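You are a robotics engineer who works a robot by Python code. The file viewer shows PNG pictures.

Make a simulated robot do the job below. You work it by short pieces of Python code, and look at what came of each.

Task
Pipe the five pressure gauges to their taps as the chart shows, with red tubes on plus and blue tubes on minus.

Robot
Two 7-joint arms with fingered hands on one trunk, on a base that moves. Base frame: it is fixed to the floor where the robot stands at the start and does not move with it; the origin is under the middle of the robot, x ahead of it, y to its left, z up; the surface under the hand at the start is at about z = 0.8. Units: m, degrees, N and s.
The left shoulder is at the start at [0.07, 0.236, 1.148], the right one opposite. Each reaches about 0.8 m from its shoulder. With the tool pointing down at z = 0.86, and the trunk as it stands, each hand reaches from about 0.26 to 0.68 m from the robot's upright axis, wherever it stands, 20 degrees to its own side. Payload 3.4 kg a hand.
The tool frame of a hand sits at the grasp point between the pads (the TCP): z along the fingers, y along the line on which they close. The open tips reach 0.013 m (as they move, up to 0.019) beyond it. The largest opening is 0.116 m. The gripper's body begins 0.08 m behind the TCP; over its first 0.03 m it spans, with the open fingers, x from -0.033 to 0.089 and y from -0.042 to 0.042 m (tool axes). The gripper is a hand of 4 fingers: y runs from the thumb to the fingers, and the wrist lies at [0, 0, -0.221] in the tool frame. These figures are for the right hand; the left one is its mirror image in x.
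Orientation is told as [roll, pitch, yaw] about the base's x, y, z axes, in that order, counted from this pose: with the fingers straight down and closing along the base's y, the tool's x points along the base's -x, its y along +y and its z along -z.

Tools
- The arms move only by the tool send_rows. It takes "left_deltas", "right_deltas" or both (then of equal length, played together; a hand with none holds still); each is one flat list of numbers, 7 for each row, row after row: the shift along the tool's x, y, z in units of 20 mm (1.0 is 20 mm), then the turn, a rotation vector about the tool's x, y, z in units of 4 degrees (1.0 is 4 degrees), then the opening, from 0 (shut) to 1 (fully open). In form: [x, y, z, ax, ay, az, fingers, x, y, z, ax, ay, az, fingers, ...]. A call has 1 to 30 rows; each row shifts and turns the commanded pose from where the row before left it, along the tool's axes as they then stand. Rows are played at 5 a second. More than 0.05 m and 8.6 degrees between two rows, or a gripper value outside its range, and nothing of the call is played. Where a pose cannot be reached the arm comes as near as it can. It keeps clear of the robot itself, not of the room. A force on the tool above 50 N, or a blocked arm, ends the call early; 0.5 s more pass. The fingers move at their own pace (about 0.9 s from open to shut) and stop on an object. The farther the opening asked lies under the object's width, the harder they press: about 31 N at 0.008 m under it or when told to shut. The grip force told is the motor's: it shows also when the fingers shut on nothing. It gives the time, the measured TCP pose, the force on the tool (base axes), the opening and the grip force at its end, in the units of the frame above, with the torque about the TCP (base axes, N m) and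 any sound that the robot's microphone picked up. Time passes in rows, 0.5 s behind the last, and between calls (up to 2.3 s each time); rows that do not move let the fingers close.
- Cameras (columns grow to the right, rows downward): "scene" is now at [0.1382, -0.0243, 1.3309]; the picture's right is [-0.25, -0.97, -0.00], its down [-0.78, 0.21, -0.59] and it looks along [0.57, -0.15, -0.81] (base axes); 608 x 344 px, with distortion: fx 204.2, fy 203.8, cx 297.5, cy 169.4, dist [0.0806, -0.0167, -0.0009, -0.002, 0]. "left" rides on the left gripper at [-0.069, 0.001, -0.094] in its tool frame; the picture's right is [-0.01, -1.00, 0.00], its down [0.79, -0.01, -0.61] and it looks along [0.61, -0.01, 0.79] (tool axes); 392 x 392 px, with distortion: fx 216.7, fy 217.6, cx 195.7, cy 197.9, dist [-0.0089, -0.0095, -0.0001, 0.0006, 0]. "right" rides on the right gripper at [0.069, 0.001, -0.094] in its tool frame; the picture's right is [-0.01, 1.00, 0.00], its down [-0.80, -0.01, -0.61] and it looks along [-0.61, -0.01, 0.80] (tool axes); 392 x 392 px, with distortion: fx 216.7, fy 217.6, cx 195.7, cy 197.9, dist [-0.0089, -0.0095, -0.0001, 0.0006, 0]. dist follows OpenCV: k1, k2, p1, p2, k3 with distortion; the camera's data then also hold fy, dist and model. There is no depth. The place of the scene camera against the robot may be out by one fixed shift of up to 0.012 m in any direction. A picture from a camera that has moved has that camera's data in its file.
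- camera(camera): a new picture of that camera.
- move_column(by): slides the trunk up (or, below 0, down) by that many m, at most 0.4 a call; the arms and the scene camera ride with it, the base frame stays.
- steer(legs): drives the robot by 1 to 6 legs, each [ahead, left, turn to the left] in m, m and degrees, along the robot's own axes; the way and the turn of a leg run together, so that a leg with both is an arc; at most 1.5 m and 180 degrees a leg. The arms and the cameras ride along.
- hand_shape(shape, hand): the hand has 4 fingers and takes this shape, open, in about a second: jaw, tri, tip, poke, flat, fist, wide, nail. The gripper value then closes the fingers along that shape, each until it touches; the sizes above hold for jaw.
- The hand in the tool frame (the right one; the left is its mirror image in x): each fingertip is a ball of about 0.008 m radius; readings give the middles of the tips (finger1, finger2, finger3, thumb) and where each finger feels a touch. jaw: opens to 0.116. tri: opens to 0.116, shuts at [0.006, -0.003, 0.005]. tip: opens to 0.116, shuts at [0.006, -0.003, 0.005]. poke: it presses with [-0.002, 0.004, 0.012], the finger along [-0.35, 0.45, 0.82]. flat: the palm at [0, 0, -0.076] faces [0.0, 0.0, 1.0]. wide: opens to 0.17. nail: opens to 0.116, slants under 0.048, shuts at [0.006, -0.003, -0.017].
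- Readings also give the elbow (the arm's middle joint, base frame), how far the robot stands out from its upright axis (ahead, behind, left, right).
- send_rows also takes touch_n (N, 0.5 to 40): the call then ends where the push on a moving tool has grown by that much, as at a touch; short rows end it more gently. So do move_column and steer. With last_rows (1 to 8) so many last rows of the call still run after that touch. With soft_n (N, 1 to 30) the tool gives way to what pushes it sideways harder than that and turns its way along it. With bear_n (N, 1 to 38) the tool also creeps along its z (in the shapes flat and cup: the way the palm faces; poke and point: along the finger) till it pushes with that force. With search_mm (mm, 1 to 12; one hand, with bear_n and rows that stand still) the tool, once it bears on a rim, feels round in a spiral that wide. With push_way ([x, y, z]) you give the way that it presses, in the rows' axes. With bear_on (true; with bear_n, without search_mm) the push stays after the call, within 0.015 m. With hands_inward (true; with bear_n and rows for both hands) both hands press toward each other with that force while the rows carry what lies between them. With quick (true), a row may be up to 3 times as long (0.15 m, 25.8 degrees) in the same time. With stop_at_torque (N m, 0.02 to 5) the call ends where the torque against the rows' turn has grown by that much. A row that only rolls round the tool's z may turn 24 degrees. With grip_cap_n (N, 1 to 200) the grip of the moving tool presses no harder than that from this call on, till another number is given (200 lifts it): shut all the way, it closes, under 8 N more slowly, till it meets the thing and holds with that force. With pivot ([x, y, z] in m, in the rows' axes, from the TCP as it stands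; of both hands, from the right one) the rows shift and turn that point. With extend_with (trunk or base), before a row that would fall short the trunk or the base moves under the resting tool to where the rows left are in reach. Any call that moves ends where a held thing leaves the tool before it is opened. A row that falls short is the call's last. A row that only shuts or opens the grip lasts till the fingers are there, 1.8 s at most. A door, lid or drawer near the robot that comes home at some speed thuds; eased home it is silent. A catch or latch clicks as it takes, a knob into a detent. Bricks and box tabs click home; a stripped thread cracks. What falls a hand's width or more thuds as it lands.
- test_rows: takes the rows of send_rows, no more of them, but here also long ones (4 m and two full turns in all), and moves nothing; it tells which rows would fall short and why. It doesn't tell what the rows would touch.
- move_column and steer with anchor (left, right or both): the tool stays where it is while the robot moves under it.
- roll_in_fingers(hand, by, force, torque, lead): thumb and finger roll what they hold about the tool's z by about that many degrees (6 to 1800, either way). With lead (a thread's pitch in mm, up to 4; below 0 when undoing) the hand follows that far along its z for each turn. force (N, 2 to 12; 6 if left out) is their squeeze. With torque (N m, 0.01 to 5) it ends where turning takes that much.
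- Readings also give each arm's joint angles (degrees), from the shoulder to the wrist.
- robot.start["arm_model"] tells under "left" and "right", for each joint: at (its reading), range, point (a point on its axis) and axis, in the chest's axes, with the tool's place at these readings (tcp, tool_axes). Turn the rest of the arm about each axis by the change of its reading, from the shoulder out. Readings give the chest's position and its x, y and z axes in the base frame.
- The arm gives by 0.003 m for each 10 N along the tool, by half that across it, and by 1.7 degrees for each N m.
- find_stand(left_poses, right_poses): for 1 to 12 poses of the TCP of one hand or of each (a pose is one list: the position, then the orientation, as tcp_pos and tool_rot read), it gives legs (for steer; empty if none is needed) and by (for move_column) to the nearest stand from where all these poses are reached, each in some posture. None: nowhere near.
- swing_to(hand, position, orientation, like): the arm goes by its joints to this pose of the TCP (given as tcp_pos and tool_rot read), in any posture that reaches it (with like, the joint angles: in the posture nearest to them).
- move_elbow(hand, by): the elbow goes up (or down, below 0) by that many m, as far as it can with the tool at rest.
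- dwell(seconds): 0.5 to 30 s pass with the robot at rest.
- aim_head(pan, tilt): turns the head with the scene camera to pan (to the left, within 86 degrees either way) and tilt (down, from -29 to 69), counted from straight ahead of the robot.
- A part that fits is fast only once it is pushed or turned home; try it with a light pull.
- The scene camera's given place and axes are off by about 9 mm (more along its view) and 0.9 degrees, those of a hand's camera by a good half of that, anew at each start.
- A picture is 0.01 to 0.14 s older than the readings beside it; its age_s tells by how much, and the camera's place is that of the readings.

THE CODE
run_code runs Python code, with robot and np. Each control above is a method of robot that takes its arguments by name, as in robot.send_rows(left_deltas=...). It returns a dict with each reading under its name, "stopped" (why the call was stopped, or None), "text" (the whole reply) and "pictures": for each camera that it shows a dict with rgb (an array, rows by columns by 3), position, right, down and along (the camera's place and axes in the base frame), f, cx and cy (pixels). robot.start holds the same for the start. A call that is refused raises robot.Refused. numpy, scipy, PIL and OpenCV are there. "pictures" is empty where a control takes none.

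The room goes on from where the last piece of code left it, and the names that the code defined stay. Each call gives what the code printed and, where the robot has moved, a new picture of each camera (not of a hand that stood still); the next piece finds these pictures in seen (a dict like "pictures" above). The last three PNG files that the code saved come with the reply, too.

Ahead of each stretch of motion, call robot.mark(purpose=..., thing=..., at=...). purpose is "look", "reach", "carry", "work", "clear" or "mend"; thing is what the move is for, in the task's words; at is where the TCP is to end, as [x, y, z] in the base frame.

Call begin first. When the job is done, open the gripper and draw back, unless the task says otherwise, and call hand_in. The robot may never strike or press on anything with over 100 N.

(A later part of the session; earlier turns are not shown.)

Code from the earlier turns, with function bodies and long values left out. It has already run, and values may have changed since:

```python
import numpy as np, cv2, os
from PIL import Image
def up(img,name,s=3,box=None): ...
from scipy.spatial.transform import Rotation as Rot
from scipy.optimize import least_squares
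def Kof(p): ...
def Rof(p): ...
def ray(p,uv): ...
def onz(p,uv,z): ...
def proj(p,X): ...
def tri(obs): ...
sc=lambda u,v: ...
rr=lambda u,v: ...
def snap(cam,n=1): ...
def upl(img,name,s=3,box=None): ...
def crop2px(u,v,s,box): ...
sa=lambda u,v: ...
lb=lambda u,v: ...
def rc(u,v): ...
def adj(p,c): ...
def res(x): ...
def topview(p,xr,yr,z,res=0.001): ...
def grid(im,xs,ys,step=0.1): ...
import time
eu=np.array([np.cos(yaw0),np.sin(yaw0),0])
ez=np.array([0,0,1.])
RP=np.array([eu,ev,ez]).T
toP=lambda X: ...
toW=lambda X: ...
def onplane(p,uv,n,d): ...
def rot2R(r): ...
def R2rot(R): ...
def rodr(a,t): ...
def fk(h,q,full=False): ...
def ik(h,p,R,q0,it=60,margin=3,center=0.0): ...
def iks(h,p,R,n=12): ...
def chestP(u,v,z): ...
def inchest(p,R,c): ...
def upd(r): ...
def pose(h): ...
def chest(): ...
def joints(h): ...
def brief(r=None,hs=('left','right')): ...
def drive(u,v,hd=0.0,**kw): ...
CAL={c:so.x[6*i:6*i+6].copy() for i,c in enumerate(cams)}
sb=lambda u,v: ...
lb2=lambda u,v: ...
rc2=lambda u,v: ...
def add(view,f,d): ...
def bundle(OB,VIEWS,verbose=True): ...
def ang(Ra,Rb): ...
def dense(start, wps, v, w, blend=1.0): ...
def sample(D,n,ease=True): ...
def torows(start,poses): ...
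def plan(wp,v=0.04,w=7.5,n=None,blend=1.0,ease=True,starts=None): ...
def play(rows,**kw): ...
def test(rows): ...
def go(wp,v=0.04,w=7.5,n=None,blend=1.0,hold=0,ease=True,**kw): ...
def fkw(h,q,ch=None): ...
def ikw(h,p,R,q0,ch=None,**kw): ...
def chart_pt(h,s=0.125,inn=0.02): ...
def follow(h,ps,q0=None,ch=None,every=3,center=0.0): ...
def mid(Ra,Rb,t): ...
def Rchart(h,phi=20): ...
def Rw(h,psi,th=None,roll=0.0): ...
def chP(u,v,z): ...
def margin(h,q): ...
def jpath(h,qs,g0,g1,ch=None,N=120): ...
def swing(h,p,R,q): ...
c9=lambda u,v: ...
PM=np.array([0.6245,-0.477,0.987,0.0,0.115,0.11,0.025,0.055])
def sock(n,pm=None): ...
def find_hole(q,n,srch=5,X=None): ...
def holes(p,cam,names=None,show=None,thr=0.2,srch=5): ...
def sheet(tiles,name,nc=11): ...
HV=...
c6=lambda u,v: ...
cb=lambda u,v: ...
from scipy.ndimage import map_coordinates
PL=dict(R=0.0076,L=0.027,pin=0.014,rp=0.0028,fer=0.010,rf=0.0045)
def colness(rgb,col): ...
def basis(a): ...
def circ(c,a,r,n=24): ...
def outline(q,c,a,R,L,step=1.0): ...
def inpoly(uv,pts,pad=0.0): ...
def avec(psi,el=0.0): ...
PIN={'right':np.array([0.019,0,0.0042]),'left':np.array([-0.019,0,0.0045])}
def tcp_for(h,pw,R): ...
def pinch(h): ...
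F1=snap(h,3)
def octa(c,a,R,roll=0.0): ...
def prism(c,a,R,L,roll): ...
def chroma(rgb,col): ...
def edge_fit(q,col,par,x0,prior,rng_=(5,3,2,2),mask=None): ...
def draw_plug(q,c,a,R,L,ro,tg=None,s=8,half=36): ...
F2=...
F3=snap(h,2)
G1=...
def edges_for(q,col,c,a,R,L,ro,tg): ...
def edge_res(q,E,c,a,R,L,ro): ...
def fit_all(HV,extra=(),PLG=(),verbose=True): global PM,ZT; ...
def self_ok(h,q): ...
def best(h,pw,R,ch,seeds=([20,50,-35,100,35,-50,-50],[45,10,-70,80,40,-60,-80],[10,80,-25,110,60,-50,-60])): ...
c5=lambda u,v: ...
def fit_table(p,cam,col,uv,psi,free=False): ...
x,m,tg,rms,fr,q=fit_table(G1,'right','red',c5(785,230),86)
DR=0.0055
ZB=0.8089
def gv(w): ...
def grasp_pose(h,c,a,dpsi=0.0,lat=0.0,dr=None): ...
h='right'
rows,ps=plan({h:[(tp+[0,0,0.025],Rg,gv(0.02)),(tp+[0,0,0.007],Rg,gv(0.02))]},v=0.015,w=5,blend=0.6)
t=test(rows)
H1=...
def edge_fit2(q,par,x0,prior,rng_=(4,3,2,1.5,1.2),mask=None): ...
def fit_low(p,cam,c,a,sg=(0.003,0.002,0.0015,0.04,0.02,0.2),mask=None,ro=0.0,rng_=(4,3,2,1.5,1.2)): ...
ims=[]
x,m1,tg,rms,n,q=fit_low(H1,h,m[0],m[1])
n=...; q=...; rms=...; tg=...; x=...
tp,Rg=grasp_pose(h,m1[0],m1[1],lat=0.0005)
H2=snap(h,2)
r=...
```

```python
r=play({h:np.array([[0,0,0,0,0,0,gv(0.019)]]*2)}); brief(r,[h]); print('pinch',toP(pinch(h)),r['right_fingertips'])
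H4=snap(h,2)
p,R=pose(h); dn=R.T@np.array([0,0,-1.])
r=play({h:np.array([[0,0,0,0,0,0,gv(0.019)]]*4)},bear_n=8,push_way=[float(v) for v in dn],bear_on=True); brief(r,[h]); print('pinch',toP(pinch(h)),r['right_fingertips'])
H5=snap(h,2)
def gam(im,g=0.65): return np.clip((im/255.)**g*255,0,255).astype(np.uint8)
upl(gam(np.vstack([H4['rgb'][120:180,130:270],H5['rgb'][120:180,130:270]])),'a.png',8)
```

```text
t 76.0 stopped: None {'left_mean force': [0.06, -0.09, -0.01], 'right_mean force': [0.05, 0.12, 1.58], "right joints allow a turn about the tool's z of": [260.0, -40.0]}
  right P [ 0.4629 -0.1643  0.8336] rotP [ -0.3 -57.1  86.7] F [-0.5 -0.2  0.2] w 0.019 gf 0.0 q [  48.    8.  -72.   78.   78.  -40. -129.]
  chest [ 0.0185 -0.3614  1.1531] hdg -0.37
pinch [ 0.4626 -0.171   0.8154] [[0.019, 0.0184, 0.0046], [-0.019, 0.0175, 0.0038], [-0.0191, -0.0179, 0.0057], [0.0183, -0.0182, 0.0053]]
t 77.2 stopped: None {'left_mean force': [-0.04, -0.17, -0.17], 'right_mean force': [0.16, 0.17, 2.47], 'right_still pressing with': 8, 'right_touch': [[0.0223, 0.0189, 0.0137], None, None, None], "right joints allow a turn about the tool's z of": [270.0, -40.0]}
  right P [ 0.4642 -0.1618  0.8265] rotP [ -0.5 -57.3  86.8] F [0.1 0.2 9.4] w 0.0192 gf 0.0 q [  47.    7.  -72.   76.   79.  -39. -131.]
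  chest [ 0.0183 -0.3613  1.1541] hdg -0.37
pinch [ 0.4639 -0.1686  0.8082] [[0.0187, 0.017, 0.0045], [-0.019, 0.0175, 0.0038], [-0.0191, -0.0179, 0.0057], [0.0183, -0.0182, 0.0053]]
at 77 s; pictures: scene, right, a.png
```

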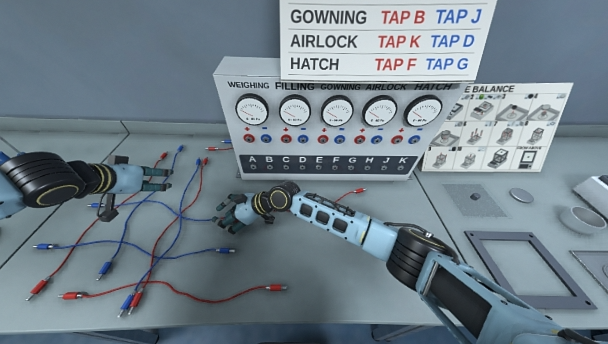

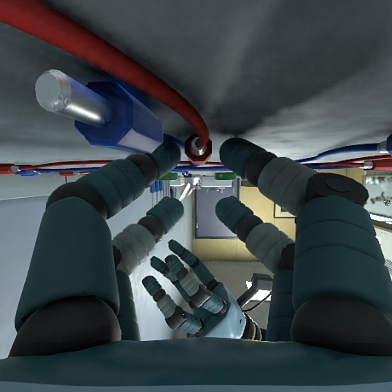

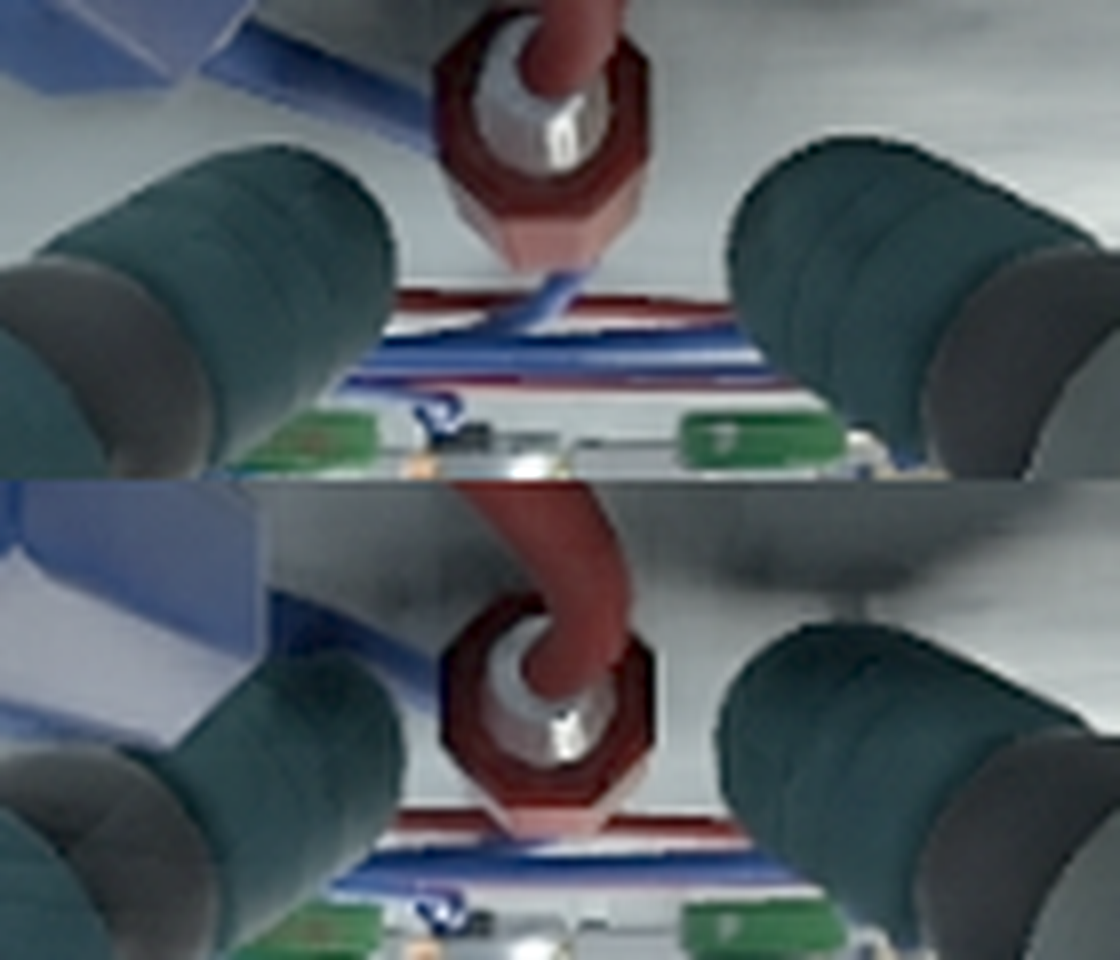

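```python
p,R=pose(h); a=m1[1]
# level: the thumb side (tool -y) is the higher one
yt=R[:,1]; sgr=np.sign(np.cross(a,-yt)@(-ez)); R2=Rot.from_rotvec(a*np.radians(1.3)*sgr).as_matrix()@R; print(toP(R2[:,1]),toP(R[:,1]))
rows=torows((p,R),[(pinch(h)-R2@PIN[h],R2,gv(0.019))]); rows=np.r_[rows,np.tile([0,0,0,0,0,0,gv(0.019)],(1,1)),np.tile([0,0,0,0,0,0,0.0],(4,1))]
r=play({h:rows},bear_n=5,push_way=[float(v) for v in dn],grip_cap_n=10); brief(r,[h]); print('pinch',toP(pinch(h)),r['right_fingertips'])
H6=snap(h,2); upl(gam(H6['rgb'][120:180,130:270]),'a.png',8)
```

```text
[-0.9979  0.0627  0.018 ] [-0.998   0.0626 -0.0047]
t 79.3 stopped: None {'left_mean force': [-0.02, 0.1, 0.39], 'right_mean force': [0.89, -0.98, 5.39], 'right_touch': [[0.0189, 0.0092, 0.0091], None, None, [0.0193, -0.0075, 0.004]], "right joints allow a turn about the tool's z of": [290.0, -40.0]}
  right P [ 0.4645 -0.1622  0.8275] rotP [  1.8 -57.1  84.9] F [ 0.4 -1.2  2.4] w 0.0027 gf 6.2 q [  47.    7.  -72.   76.   80.  -40. -131.]
  chest [ 0.0179 -0.3605  1.1533] hdg -0.37
pinch [ 0.4637 -0.169   0.8093] [[0.019, 0.013, 0.005], [-0.019, 0.0068, 0.007], [-0.0186, -0.0063, 0.0066], [0.0178, -0.0151, 0.0054]]
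at 79 s; pictures: scene, right, a.png
```

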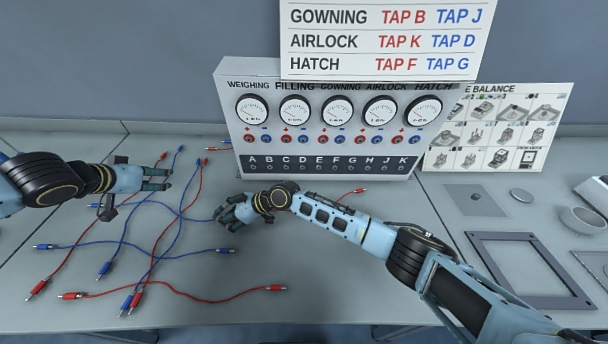

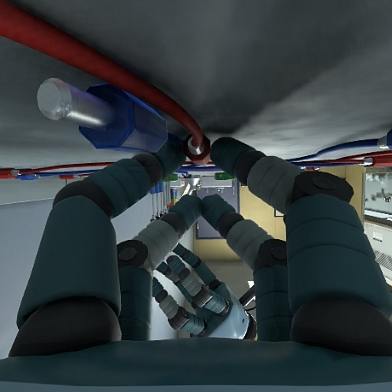

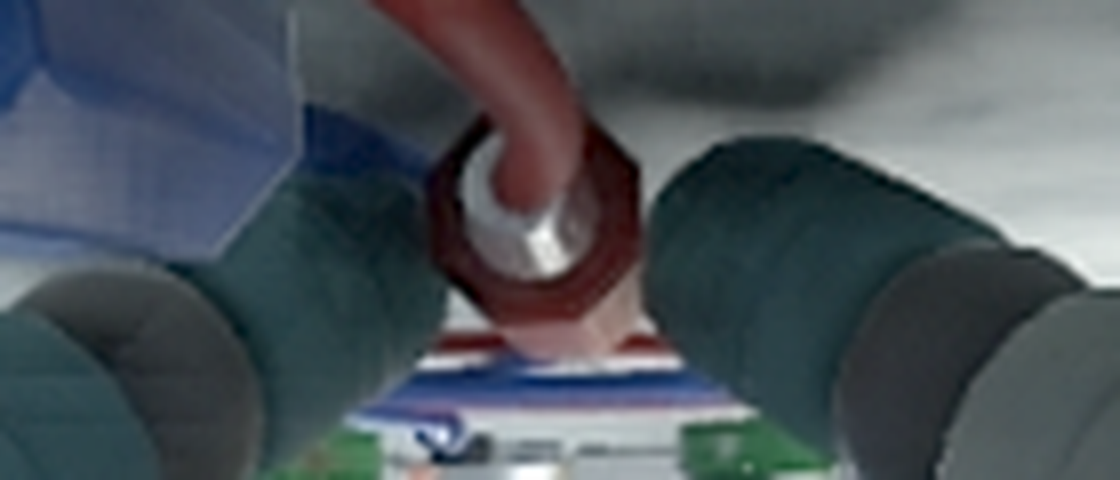

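```python
p,R=pose(h)
r=go({h:[(p+[0,0,0.012],R,0.0)]},n=3,ease=False,hold=3,grip_cap_n=12); brief(r,[h]); print(r['right_fingertips'])
H7=snap(h,2)
if not r['stopped']:
    r=play({h:np.array([[0,0,0,0,0,0,0.0]]*8)},grip_cap_n=22); brief(r,[h]); print(r['right_fingertips'])
H8=snap(h,2); upl(gam(np.vstack([H7['rgb'][110:180,130:270],H8['rgb'][110:180,130:270]])),'a.png',8)
```

```text
t 80.7 stopped: None {'left_mean force': [0.0, -0.31, 0.12], 'right_mean force': [0.22, -0.04, 0.38], 'right_touch': [[0.0174, 0.0046, 0.004], None, None, [0.0189, -0.0087, 0.0042]], "right joints allow a turn about the tool's z of": [280.0, -40.0]}
  right P [ 0.4644 -0.1622  0.8374] rotP [  2.  -57.3  84.8] F [-0.1  0.3 -0.1] w 0.0034 gf 12.2 q [  48.    7.  -71.   78.   79.  -41. -129.]
  chest [ 0.0182 -0.3601  1.1533] hdg -0.37
[[0.0186, 0.0103, 0.0036], [-0.019, 0.0066, 0.0051], [-0.0187, -0.0038, 0.0067], [0.018, -0.0126, 0.0038]]
t 82.4 stopped: None {'left_mean force': [-0.08, 0.13, 0.14], 'right_mean force': [-0.24, 0.07, -0.42], 'right_touch': [[0.0186, 0.0055, 0.0043], None, None, [0.0185, -0.007, 0.0032]], "right joints allow a turn about the tool's z of": [280.0, -40.0]}
  right P [ 0.4644 -0.1622  0.8374] rotP [  2.  -57.3  84.8] F [-0.5  0.2 -1.4] w 0.0045 gf 21.9 q [  48.    7.  -71.   78.   80.  -41. -129.]
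  chest [ 0.0182 -0.3601  1.1533] hdg -0.37
[[0.0186, 0.0103, 0.0036], [-0.019, 0.0066, 0.0051], [-0.0187, -0.0038, 0.0067], [0.0176, -0.0117, 0.0035]]
at 82 s; pictures: scene, right, a.png
```

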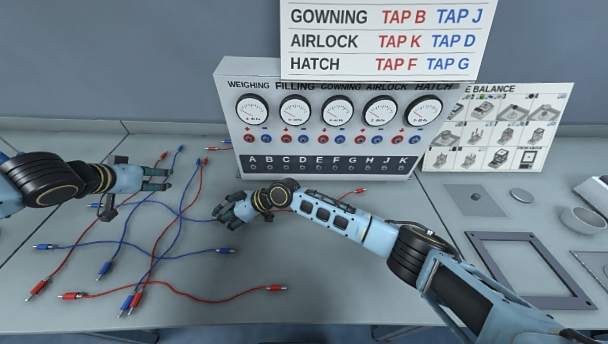

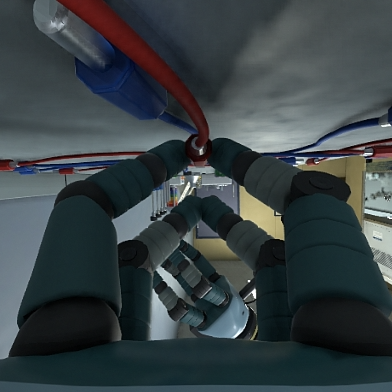

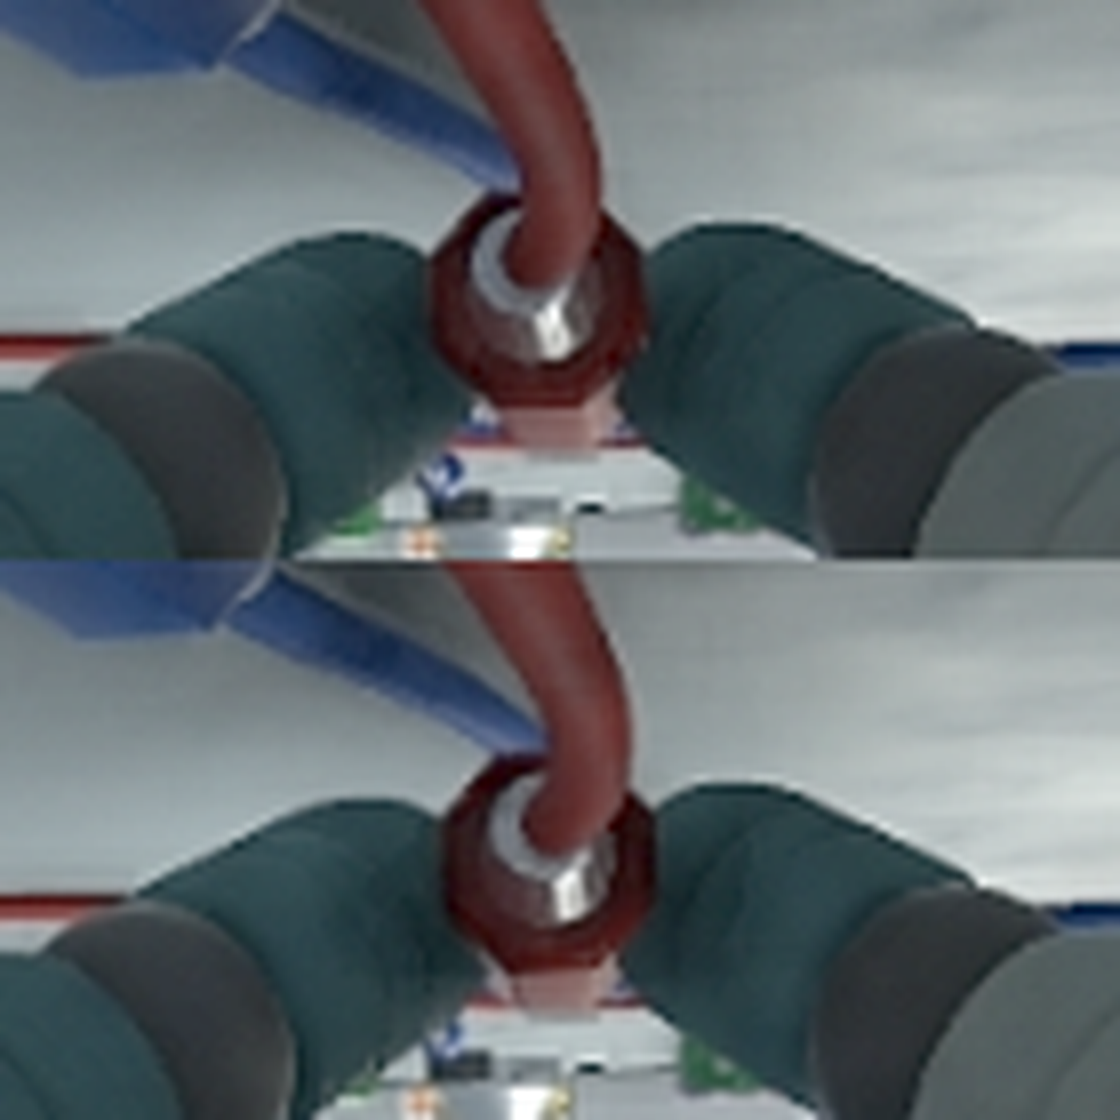

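```python
tgtn='F+'; X=sock(tgtn)
robot.mark(purpose='carry',thing='red tube, first plug to FILLING plus',at=tcp_for(h,X-0.02*eu,Rw(h,0)).tolist())
p,R=pose(h); R1=Rw(h,-1.5)
wp={h:[(p+toW([0.0,-0.01,0.05]),R,0),(tcp_for(h,X+toW([-0.07,0,-0.008]),R1),R1,0)]}
rows,ps=plan(wp,v=0.03,w=6); follow(h,ps[h],every=5,center=0.02); t=test(rows); print(t['text'])
if 'every row' in t['text']:
    r=play(rows); brief(r,[h]); print(r['right_fingertips'])
    I1=snap(h,3); upl(gam(I1['rgb'][110:220,130:270]),'a.png',8)
```

```text
0 [ 0.464 -0.164  0.847] [  48.    8.  -70.   79.   80.  -42. -128.] e 0.000 0.0 wr [ 0.46 -0.35  0.97] el [ 0.29 -0.61  0.98]
    5 [ 0.485 -0.21   0.912] [ 51.  19. -70. 101.  51. -43. -84.] e 0.000 0.0 wr [ 0.42 -0.38  1.03] el [ 0.3  -0.66  0.99]
    10 [ 0.515 -0.266  0.949] [ 47.  20. -66. 113.  19. -64. -49.] e 0.000 0.0 wr [ 0.37 -0.38  1.07] el [ 0.29 -0.66  0.98]
    15 [ 0.546 -0.323  0.985] [ 52.  13. -65. 112.   5. -90. -29.] e 0.000 0.0 wr [ 0.36 -0.36  1.11] el [ 0.31 -0.63  1.  ]
    18 [ 0.559 -0.347  1.001] [ 55.  10. -65. 108.   3. -99. -23.] e 0.000 0.0 wr [ 0.37 -0.34  1.12] el [ 0.32 -0.62  1.01]
every row is in reach
right fingertips at the last pose, as now bent (base frame): [[0.52, -0.383, 0.984], [0.541, -0.39, 1.015], [0.54, -0.4, 1.015], [0.517, -0.406, 0.985]]
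t 87.0 stopped: None {'right_touch': [[0.018, 0.0055, 0.0048], None, None, [0.0184, -0.0067, 0.0048]], "right joints allow a turn about the tool's z of": [80.0, -210.0]}
  right P [ 0.5595 -0.3462  1.0011] rotP [ -0.4 -57.   -1.4] F [ 0.3 -0.1 -0.2] w 0.0044 gf 22.0 q [  48.    5.  -59.  108.   -6. -100.  -32.]
  chest [ 0.0181 -0.3602  1.1533] hdg -0.37
[[0.0187, 0.0107, 0.0041], [-0.019, 0.0066, 0.0051], [-0.0187, -0.0038, 0.0067], [0.0176, -0.0117, 0.0035]]
at 87 s; pictures: scene, right, a.png
```

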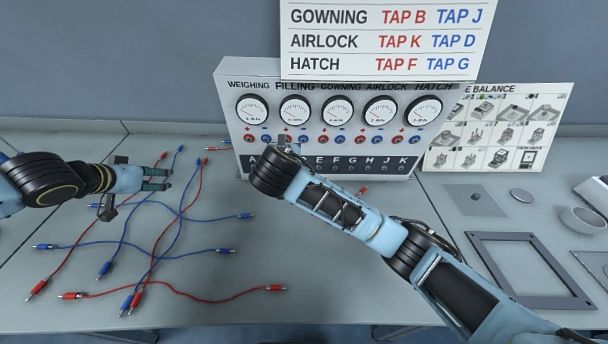

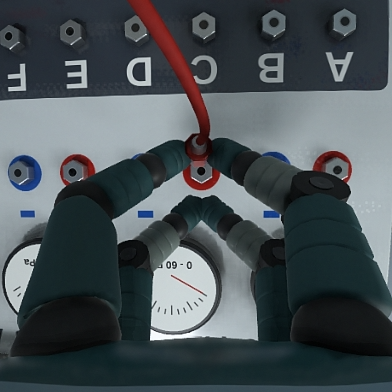

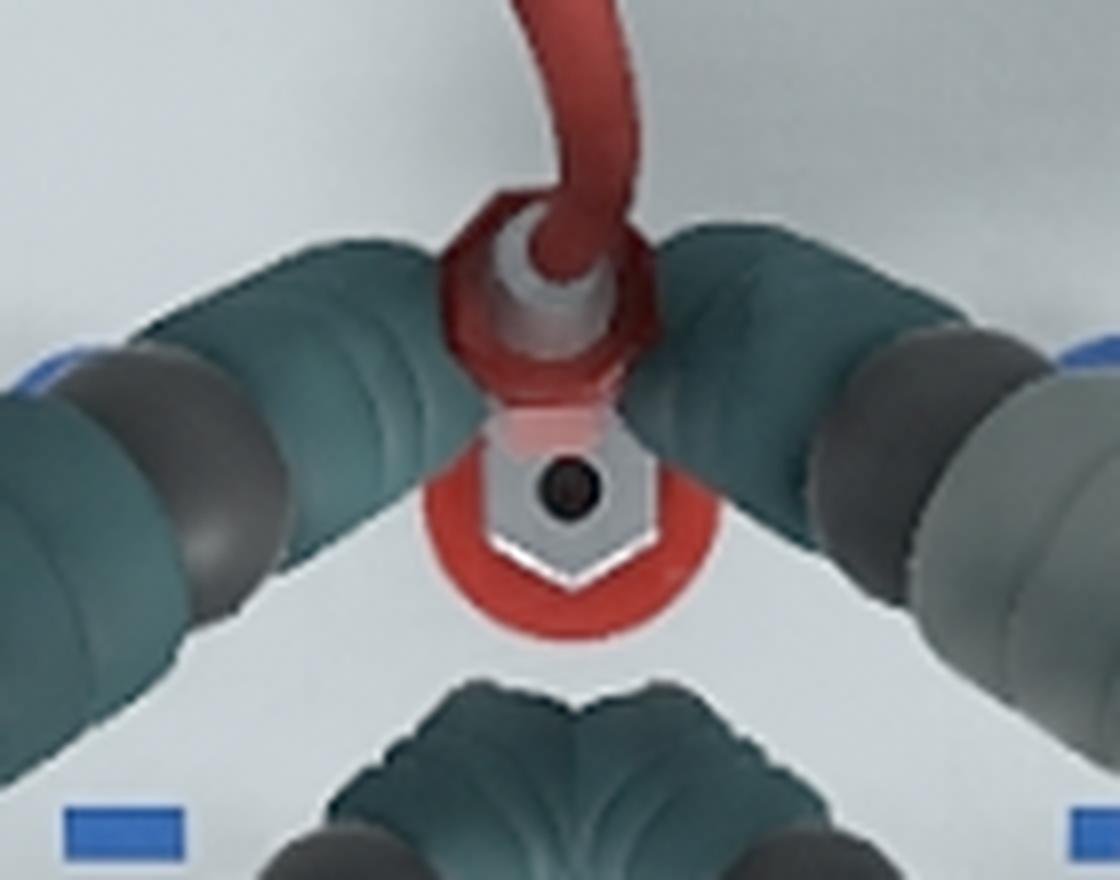

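```python
T=[]; o=holes(I1,h,show=T,thr=0.35,srch=4); q=adj(I1,CAL[h]); print({n:(uv-proj(q,sock(n))[0]).round(1).tolist() for n,uv in o.items()})
HV.append((h,I1,o)); 
p,R=pose(h); a0=avec(np.radians(0.5)); c0=pinch(h)+a0*(PL['L']/2-0.0055)+[0,0,-0.0015]
x,mh,tg,rms,n,q=fit_low(I1,h,c0,a0,sg=(0.003,0.002,0.002,0.08,0.08,0.3),ro=np.radians(-5)); print(x[:3],np.degrees(x[3:]),rms,n)
aP=toP(mh[1]); print('axis yaw,pitch',np.degrees([np.arctan2(aP[1],aP[0]),np.arcsin(aP[2])]),'centre-pinch',toP(mh[0]-pinch(h)))
Image.fromarray(draw_plug(q,*mh,tg,half=26,s=16)).save('a.png')
```

```text
{'W+': [4.0, -0.9], 'F+': [2.8, 0.7], 'G+': [2.8, 0.4], 'G-': [2.9, 0.4], 'A': [3.4, -0.2], 'B': [3.0, 0.0], 'C': [2.9, 0.1], 'D': [2.4, 0.4], 'E': [2.7, 0.7]}
[ 0.0251 -0.0009 -0.0028] [-1.5188  0.0286  3.949 ] 0.1447467680330106 52
axis yaw,pitch [-1.0188  0.0286] centre-pinch [ 0.0322 -0.001  -0.0043]
at 87 s; pictures: a.png
```

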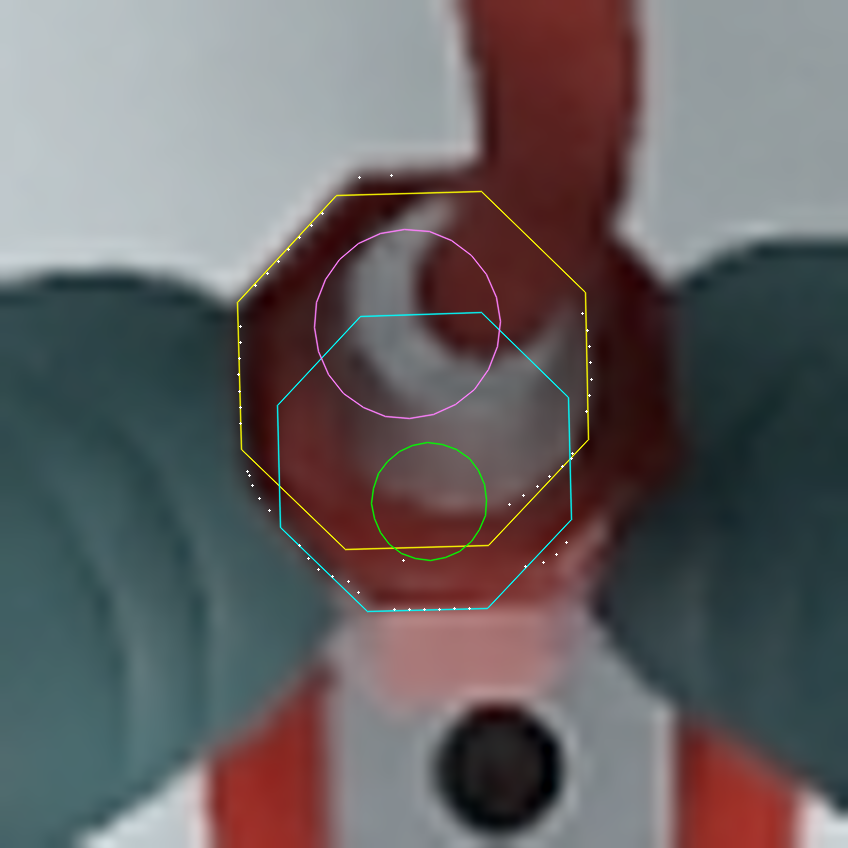

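```python
from scipy.optimize import differential_evolution, minimize
def fproj(q,Rq,X):
    c=(X-q['position'])@Rq; x=c[...,0]/c[...,2]; y=c[...,1]/c[...,2]; r2=x*x+y*y; k1,k2,p1,p2,k3=q['dist']; f=1+k1*r2+k2*r2*r2
    return np.stack([q['f']*(x*f+2*p1*x*y+p2*(r2+2*x*x))+q['cx'],q['fy']*(y*f+p1*(r2+2*y*y)+2*p2*x*y)+q['cy']],-1)
FER=dict(len=0.010,r0=0.0043,r1=0.0033)
class Scorer:
    def __init__(s,q,cen,half=40,up=4):
        s.q=q; s.Rq=Rof(q); s.m=np.round(proj(q,cen)[0]); s.half=half; s.up=up
        im=cv2.getRectSubPix(np.sqrt(q['rgb'].astype(np.float32))*16,(2*half+1,2*half+1),tuple(map(float,s.m)))
        g=im.mean(2,keepdims=True); im=g*0.8+(im-g)*2.0
        im=cv2.GaussianBlur(cv2.resize(im,None,fx=up,fy=up,interpolation=cv2.INTER_CUBIC),(0,0),0.35*up)
        s.gy,s.gx=[v*up for v in np.gradient(im,axis=(0,1))]
    def edge(s,Xa,Xb):
        a=fproj(s.q,s.Rq,Xa); b=fproj(s.q,s.Rq,Xb); d=b-a; l=np.linalg.norm(d,axis=-1)+1e-9; n=np.stack([d[...,1],-d[...,0]],-1)/l[...,None]
        u=np.clip(((a+b)/2-s.m+s.half+.5)*s.up-.5,0,s.gx.shape[0]-1.01).astype(np.float32); sh=u.shape[:-1]; ux=u[...,0].reshape(sh[0],-1); uy=u[...,1].reshape(sh[0],-1)
        gx=cv2.remap(s.gx,ux,uy,cv2.INTER_LINEAR).reshape(sh+(3,)); gy=cv2.remap(s.gy,ux,uy,cv2.INTER_LINEAR).reshape(sh+(3,))
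        gn=np.linalg.norm(gx*n[...,:1]+gy*n[...,1:],axis=-1); gt=np.linalg.norm(gx*n[...,1:]-gy*n[...,:1],axis=-1)
        v=np.clip(gn-0.5*gt,0,None); return v/(v+25)
    def score(s,rear,a,ro,fer=None,parts=False):
        fer=fer or FER; R=PL['R']/np.cos(np.pi/8); L=PL['L']
        b=np.cross(ez,a); b/=np.linalg.norm(b,axis=1,keepdims=True); d=np.cross(a,b)
        t=ro[:,None]+np.pi/8+np.arange(9)*np.pi/4; V=R*(np.cos(t)[...,None]*b[:,None]+np.sin(t)[...,None]*d[:,None])
        f=np.linspace(0.12,0.88,8); E=V[:,:-1,None]*(1-f)[:,None]+V[:,1:,None]*f[:,None]
        nf=(V[:,:-1]+V[:,1:]); nf/=np.linalg.norm(nf,axis=-1,keepdims=True)
        vis=np.clip((((s.q['position']-rear)[:,None]*nf).sum(-1)-PL['R'])/0.002,0,1)
        Er=rear[:,None,None]+E; s1=s.edge(Er[:,:,:-1],Er[:,:,1:]).mean(2).sum(1)
        Ef=Er+(a*L)[:,None,None]; s2=(s.edge(Ef[:,:,:-1],Ef[:,:,1:]).mean(2)*vis).sum(1)
        tt=np.linspace(0,2*np.pi,33); Cc=np.cos(tt)[None,:,None]*b[:,None]+np.sin(tt)[None,:,None]*d[:,None]
        F1_=(rear-a*fer['len'])[:,None]+fer['r1']*Cc; s3=s.edge(F1_[:,:-1],F1_[:,1:]).mean(1)*3
        F0=rear[:,None]+fer['r0']*Cc; w=(np.sin(tt[:-1]+0.1)>-0.2); s4=(s.edge(F0[:,:-1],F0[:,1:])*w).sum(1)/w.sum()*3
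        return (s1,s2,s3,s4) if parts else s1+1.3*s2+s3+s4
def fit_rear(p,cam,rear0,psi0,el0=0.0,rg=(0.004,0.004,0.004,10,10),q=None,seed=0,sg=(0.003,12,12)):
    q=q or adj(p,CAL[cam]); Sx=Scorer(q,rear0); a0=avec(np.radians(psi0)); b0=np.cross(ez,a0)
    def unp(x):
        x=np.atleast_2d(x.T); ps=np.radians(psi0+x[:,3]); el=np.radians(el0+x[:,4])
        return rear0+x[:,:1]*a0+x[:,1:2]*b0+x[:,2:3]*ez,np.c_[np.cos(el)*np.cos(ps),np.cos(el)*np.sin(ps),np.sin(el)]@RP.T,np.radians(x[:,5])
    def f(x):
        y=np.atleast_2d(x.T); return -Sx.score(*unp(x))+0.1*((y[:,0]/sg[0])**2+(y[:,3]/sg[1])**2+(y[:,4]/sg[2])**2)
    s=differential_evolution(f,[(-r,r) for r in rg]+[(-24,24)],vectorized=True,updating='deferred',popsize=25,maxiter=150,tol=1e-5,seed=seed,polish=False,strategy='rand1bin',recombination=0.9,mutation=(0.4,0.8))
    rear,a,ro=[v[0] for v in unp(s.x)]
    return dict(rear=rear,a=a,ro=ro,c=rear+a*PL['L']/2,psi=psi0+s.x[3],el=el0+s.x[4],score=-s.fun,q=q,x=s.x,Sx=Sx)
def draw_fit(F,half=22,s=12):
    q=F['q']; a=F['a']; rear=F['rear']; m=np.round(proj(q,F['c'])[0]).astype(int)
    im=cv2.resize(gam(cv2.getRectSubPix(q['rgb'],(2*half+1,2*half+1),(float(m[0]),float(m[1]))),0.6),None,fx=s,fy=s,interpolation=cv2.INTER_CUBIC)
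    f=lambda uv:np.round((uv-m+half+.5)*s-.5).astype(np.int32)
    for X,colr in((octa(rear,a,PL['R'],F['ro']),(255,255,0)),(octa(rear+a*PL['L'],a,PL['R'],F['ro']),(0,255,255)),(circ(rear-a*FER['len'],a,FER['r1']),(255,128,255)),(circ(rear,a,FER['r0']),(255,255,255))):
        cv2.polylines(im,[f(proj(q,X))],True,colr,1,cv2.LINE_AA)
    cv2.drawMarker(im,tuple(int(v) for v in f(proj(q,rear+a*(PL['L']+PL['pin'])))[0]),(0,255,0),cv2.MARKER_CROSS,9,1)
    return im
t0=time.time()
FT=[fit_rear(F1,'right',toW([0.5662,-0.273,0.8077]),94.3,rg=(.003,.002,.002,2,1)),fit_rear(F2,'right',toW([0.5662,-0.273,0.8077]),94.3,rg=(.003,.002,.002,2,1)),fit_rear(H1,'right',m1[0]-m1[1]*0.0126,86.4,rg=(.003,.002,.002,2,1))]
print(time.time()-t0,[(F['x'].round(4),round(F['score'],2)) for F in FT])
def ff(y): return -sum(F['Sx'].score(F['rear'][None],F['a'][None],np.array([F['ro']]),dict(len=y[0],r0=y[1],r1=y[2]))[0] for F in FT)
s_=differential_evolution(ff,[(0.007,0.015),(0.0035,0.005),(0.0027,0.004)],seed=0,maxiter=40); print(s_.x,s_.fun); FER.update(len=s_.x[0],r0=s_.x[1],r1=s_.x[2])
FH=fit_rear(I1,'right',pinch(h)-a0*0.0055+[0,0,-0.0012],0.5); print(FH['x'].round(4),FH['score'])
Image.fromarray(np.hstack([draw_fit(F,s=10) for F in FT+[FH]])).save('a.png')
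```

```text
8.953720092773438 [(array([ 0.0021,  0.0001, -0.0009, -0.6355, -0.7137, -1.9863]), np.float64(10.03)), (array([ 0.0012, -0.0001, -0.0002,  0.0642,  0.6629, -0.1776]), np.float64(11.48)), (array([ 0.0007,  0.0001, -0.0004, -0.1152,  0.6113,  1.245 ]), np.float64(10.58))]
[0.0109 0.0041 0.003 ] -33.08478349334422
[-0.0002  0.0016  0.0014 -2.6976  3.6979 -3.9193] 9.674245460294271
at 87 s; pictures: a.png
```

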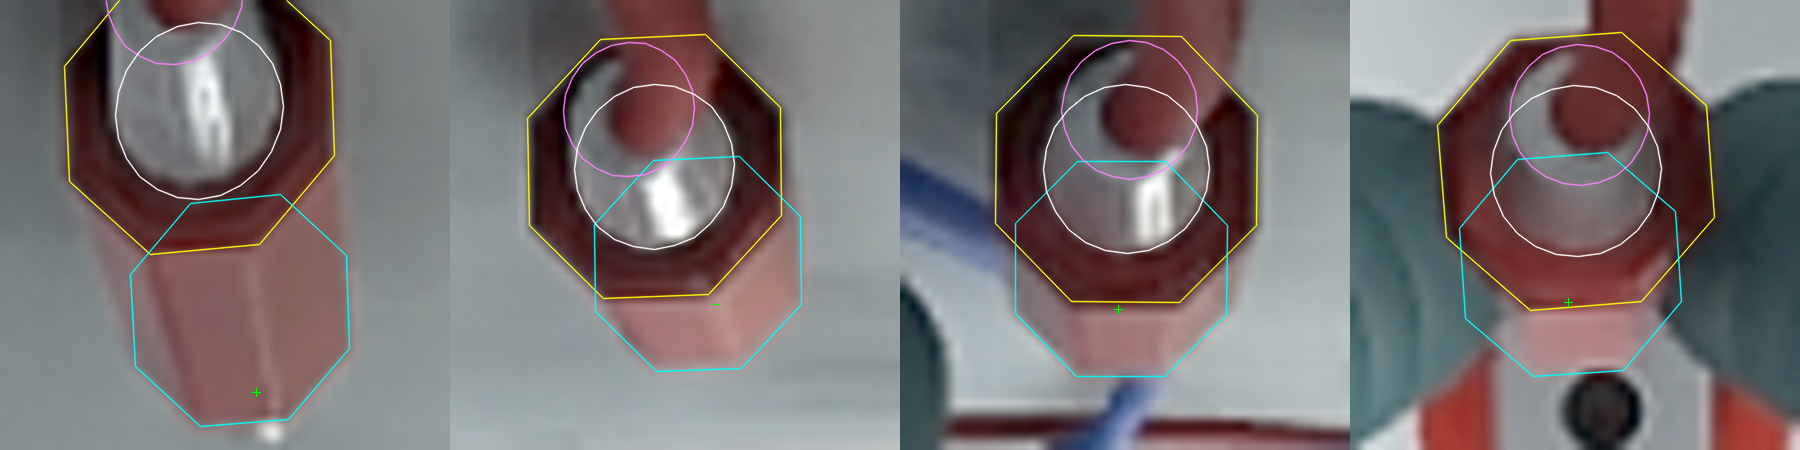

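```python
def local_panel(p,cam,srch=6,thr=0.35,names=None,show=None):
    o=holes(p,cam,names=names,show=show,thr=thr,srch=srch); q=adj(p,CAL[cam]); ns=list(o); X=np.array([sock(n) for n in ns]); U=np.array([o[n] for n in ns])
    def mp(x,X): return (X-q['position'])@Rot.from_rotvec(x[3:]).as_matrix().T+q['position']+x[:3]
    s=least_squares(lambda x:np.r_[((proj(q,mp(x,X))-U)/0.2).ravel(),x[:3]/0.002,x[3:]/np.radians(0.5)],np.zeros(6),loss='cauchy',x_scale=0.001)
    s=least_squares(lambda x:np.r_[((proj(q,mp(x,X))-U)/0.2).ravel(),x[:3]/0.002,x[3:]/np.radians(0.5)],least_squares(lambda x:np.r_[((proj(q,mp(x,X))-U)/1.0).ravel(),x[:3]/0.002,x[3:]/np.radians(0.5)],np.zeros(6),loss='soft_l1',x_scale=0.001).x,loss='cauchy',x_scale=0.001)
    r_=(proj(q,mp(s.x,X))-U).round(1)
    axis=Rot.from_rotvec(s.x[3:]).as_matrix()@avec(PM[3])
    return (lambda n:mp(s.x,sock(n))),axis,s.x,dict(zip(ns,r_.tolist())),o
sk,axis,xx,rs,o=local_panel(I1,h); print(toP(xx[:3]),np.degrees(toP(xx[3:])),rs,toP(sk('F+')-sock('F+')))
FH=fit_rear(I1,'right',pinch(h)-a0*0.0055+[0,0,-0.0012],0.5,seed=1); print(FH['x'].round(4),FH['score'])
def held(h,F):
    p,R=pose(h); return dict(tip=R.T@(F['rear']+F['a']*(PL['L']+PL['pin'])-p),a=R.T@F['a'],rear=R.T@(F['rear']-p))
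def aim(h,Hd,Xs,axis,gap,pitch_keep=0.0):
    p,R=pose(h); a=R@Hd['a']; el=np.arcsin(a[2])*pitch_keep; tgt=axis*np.cos(el)+ez*np.sin(el)
    v=np.cross(a,tgt); Rn=Rot.from_rotvec(v/np.linalg.norm(v)*np.arcsin(np.linalg.norm(v))).as_matrix()@R
    return Xs-axis*gap-Rn@Hd['tip'],Rn
Hd=held(h,FH); print(Hd,'pinch ahead of rear',(PIN[h]-Hd['rear'])@Hd['a'])
Xs=sk('F+'); tp,Rn=aim(h,Hd,Xs,axis,0.005,0.4); print(toP(tp),R2rot(RP.T@Rn))
r=go({h:[(tp,Rn,0.0)]},v=0.012,w=3,hold=1); brief(r,[h])
I2=snap(h,3); sk2,axis2,xx,rs,o=local_panel(I2,h); print(toP(xx[:3]),np.degrees(toP(xx[3:])),rs)
p,R=pose(h); print('tip - mouth',toP(p+R@Hd['tip']-sk2('F+')),toP(p+R@Hd['tip']-Xs)); upl(gam(I2['rgb'][110:220,130:270]),'a.png',8)
```

```text
[-0.0003  0.0015  0.0002] [-0.0301 -0.0408  0.2584] {'W+': [-0.8, 1.2], 'F+': [-0.0, -0.3], 'G+': [-0.0, 0.1], 'G-': [-0.0, 0.1], 'A': [-0.0, -0.0], 'B': [0.0, -0.0], 'C': [-0.1, 0.1], 'D': [0.3, 0.0], 'E': [0.1, -0.1]} [-0.0003  0.0023  0.0004]
[-0.0002  0.0016  0.0014 -2.7237  3.7088 -3.9099] 9.67424100499727
{'tip': array([-0.0014,  0.001 ,  0.0307]), 'a': array([-0.5977, -0.0093,  0.8017]), 'rear': array([ 0.022 ,  0.0013, -0.0007])} pinch ahead of rear 0.00575942734664333
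[ 0.5909 -0.3458  1.0076] [ -0.5672 -54.8134   1.5865]
t 88.4 stopped: None {'right_touch': [[0.0175, 0.0056, 0.0039], None, None, [0.0179, -0.0072, 0.0035]], "right joints allow a turn about the tool's z of": [80.0, -200.0]}
  right P [ 0.589  -0.3458  1.009 ] rotP [ -0.7 -54.7   1.8] F [0.5 0.8 0.1] w 0.0044 gf 22.4 q [ 51.   4. -55. 102.  -0. -96. -36.]
  chest [ 0.0182 -0.3602  1.1533] hdg -0.37
[-0.0011  0.0034  0.0012] [-0.0208 -0.1354 -0.1348] {'W+': [0.0, -0.0], 'W-': [-1.0, 1.9], 'G+': [0.0, -0.0]}
tip - mouth [-0.0062 -0.0008  0.0002] [-0.007  -0.      0.0014]
at 89 s; pictures: scene, right, a.png
```

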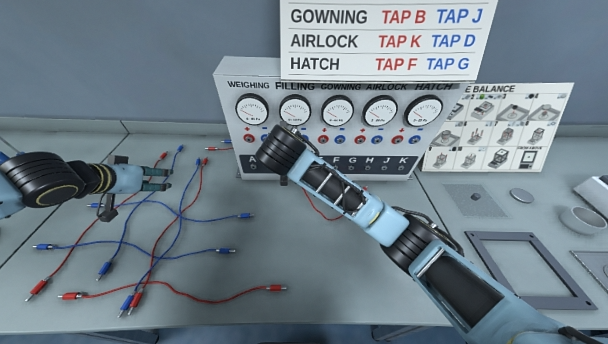

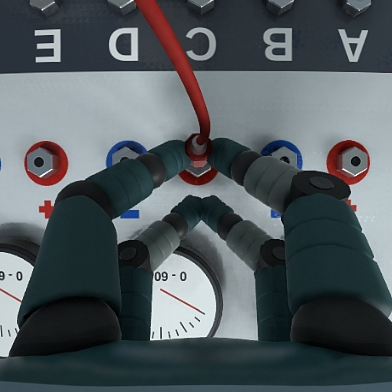

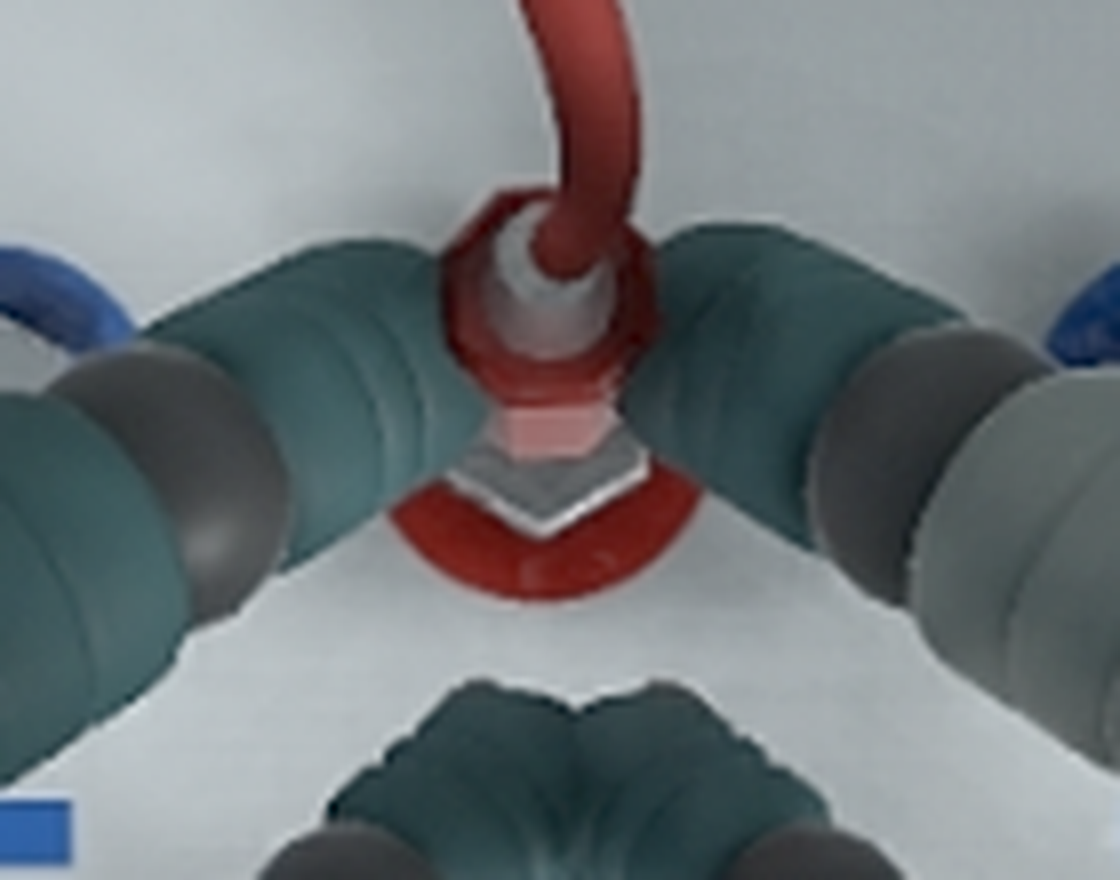

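```python
p,R=pose(h); aa=R@Hd['a']; aP=toP(aa)
FH2=fit_rear(I2,h,p+R@Hd['rear'],np.degrees(np.arctan2(aP[1],aP[0])),np.degrees(np.arcsin(aP[2])),rg=(.003,.002,.002,5,5)); print(FH2['x'].round(4),FH2['score'],FH2['psi'],FH2['el'])
Hd2=held(h,FH2); print(Hd2['tip']-Hd['tip'])
def register_nut(pA,XA,pB,XB,cam,axis,srch=0.003):
    # pA: picture with known mouth XA; finds the mouth in pB near XB by the nut's upper half
    qA=adj(pA,CAL[cam]); qB=adj(pB,CAL[cam]); e1=np.cross(ez,axis); e1/=np.linalg.norm(e1); e2=np.cross(axis,e1)
    g=np.array([(a,b) for a in np.arange(-0.006,0.0061,0.0004) for b in np.arange(0.004,0.0135,0.0004) if -0.0035<b-(0.0105-abs(a)*0.577)<0.002])
    D=np.outer(g[:,0],e1)+np.outer(g[:,1],e2)
    def smp(q,X): uv=fproj(q,Rof(q),X); return np.stack([map_coordinates(np.sqrt(q['rgb'][...,k].astype(np.float32)),[uv[...,1],uv[...,0]],order=1) for k in range(3)],-1)
    A=smp(qA,XA+D); A=(A-A.mean(0)).ravel(); d=np.arange(-srch,srch+1e-9,0.0001); G=np.stack(np.meshgrid(d,d),-1).reshape(-1,2)
    B=smp(qB,XB+(np.outer(G[:,0],e1)+np.outer(G[:,1],e2))[:,None]+D[None]); B=(B-B.mean(1,keepdims=True)).reshape(len(G),-1)
    cc=B@A/np.linalg.norm(B,axis=1)/np.linalg.norm(A); k=cc.argmax(); return XB+G[k,0]*e1+G[k,1]*e2,cc[k]
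XA=onplane(adj(I1,CAL[h]),HV[-1][2]['F+'],axis,axis@Xs)
XB,cc=register_nut(I1,XA,I2,Xs,h,axis); print(toP(XB-Xs),cc,'tip-mouth',toP(p+R@Hd2['tip']-XB))
Image.fromarray(draw_fit(FH2,half=26,s=14)).save('a.png')
```

```text
[ 0.0009  0.0003 -0.0002  0.1701  0.2138 -5.0724] 9.811457395653019 0.9072803850801998 1.6258179851865397
[-0.0005  0.0004  0.0008]
[-0.      0.0001  0.0018] 0.94853497 tip-mouth [-0.006   0.0003 -0.0005]
at 89 s; pictures: a.png
```

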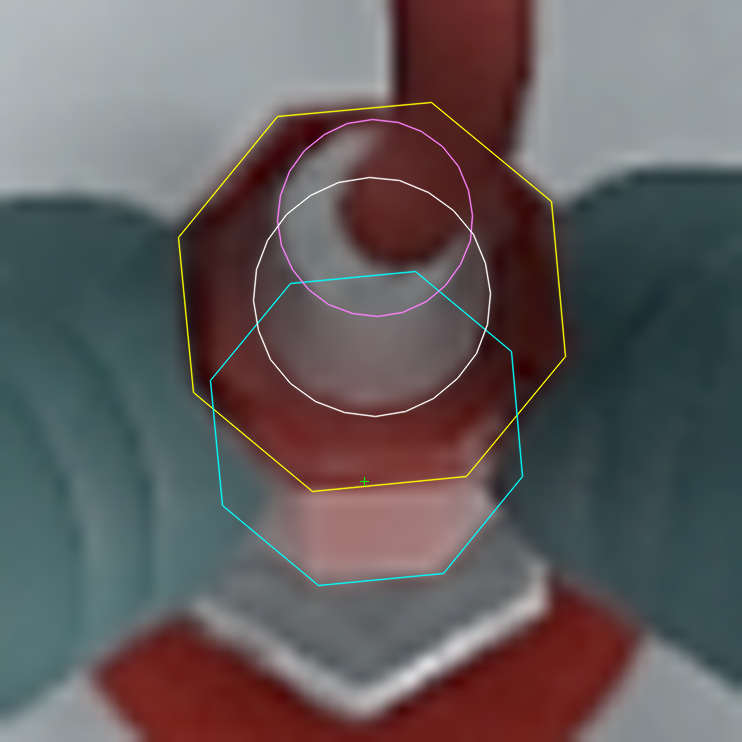

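```python
robot.mark(purpose='work',thing='red plug into FILLING plus',at=(p+axis*0.02).tolist())
e=p+R@Hd2['tip']-XB; e_lat=e-axis*(e@axis); p_start=p.copy()
def depth(h,Hd,XB,axis):
    p,R=pose(h); return toP(p+R@Hd['tip']-XB)
r=go({h:[(p-e_lat+axis*0.002,R,0.0),(p-e_lat+axis*0.023,R,0.0)]},n=11,ease=False,blend=0,touch_n=7); brief(r,[h]); print('tip-mouth',depth(h,Hd2,XB,axis))
I3=snap(h,2); upl(gam(I3['rgb'][110:220,130:270]),'a.png',8)
```

```text
t 91.1 stopped: stopped in row 10 (right hand): the force on the tool changed by as much as was asked; the commanded pose now lies on the row's line, as far along as the tool got {'right_touch': [[0.0177, 0.0058, 0.0035], None, None, [0.018, -0.0072, 0.0043]], "right joints allow a turn about the tool's z of": [80.0, -200.0], 'stopped in row 10 (right hand)': "the force on the tool changed by as much as was asked; the commanded pose now lies on the row's line, as far along as the tool got"}
  right P [ 0.6046 -0.3457  1.009 ] rotP [ -0.7 -54.8   1.7] F [-0.9  0.  -0.8] w 0.0044 gf 21.9 q [ 52.   4. -54.  99.   0. -93. -37.]
  chest [ 0.0178 -0.3602  1.1533] hdg -0.37
tip-mouth [ 0.0096  0.0004 -0.0004]
at 91 s; pictures: scene, right, a.png
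```

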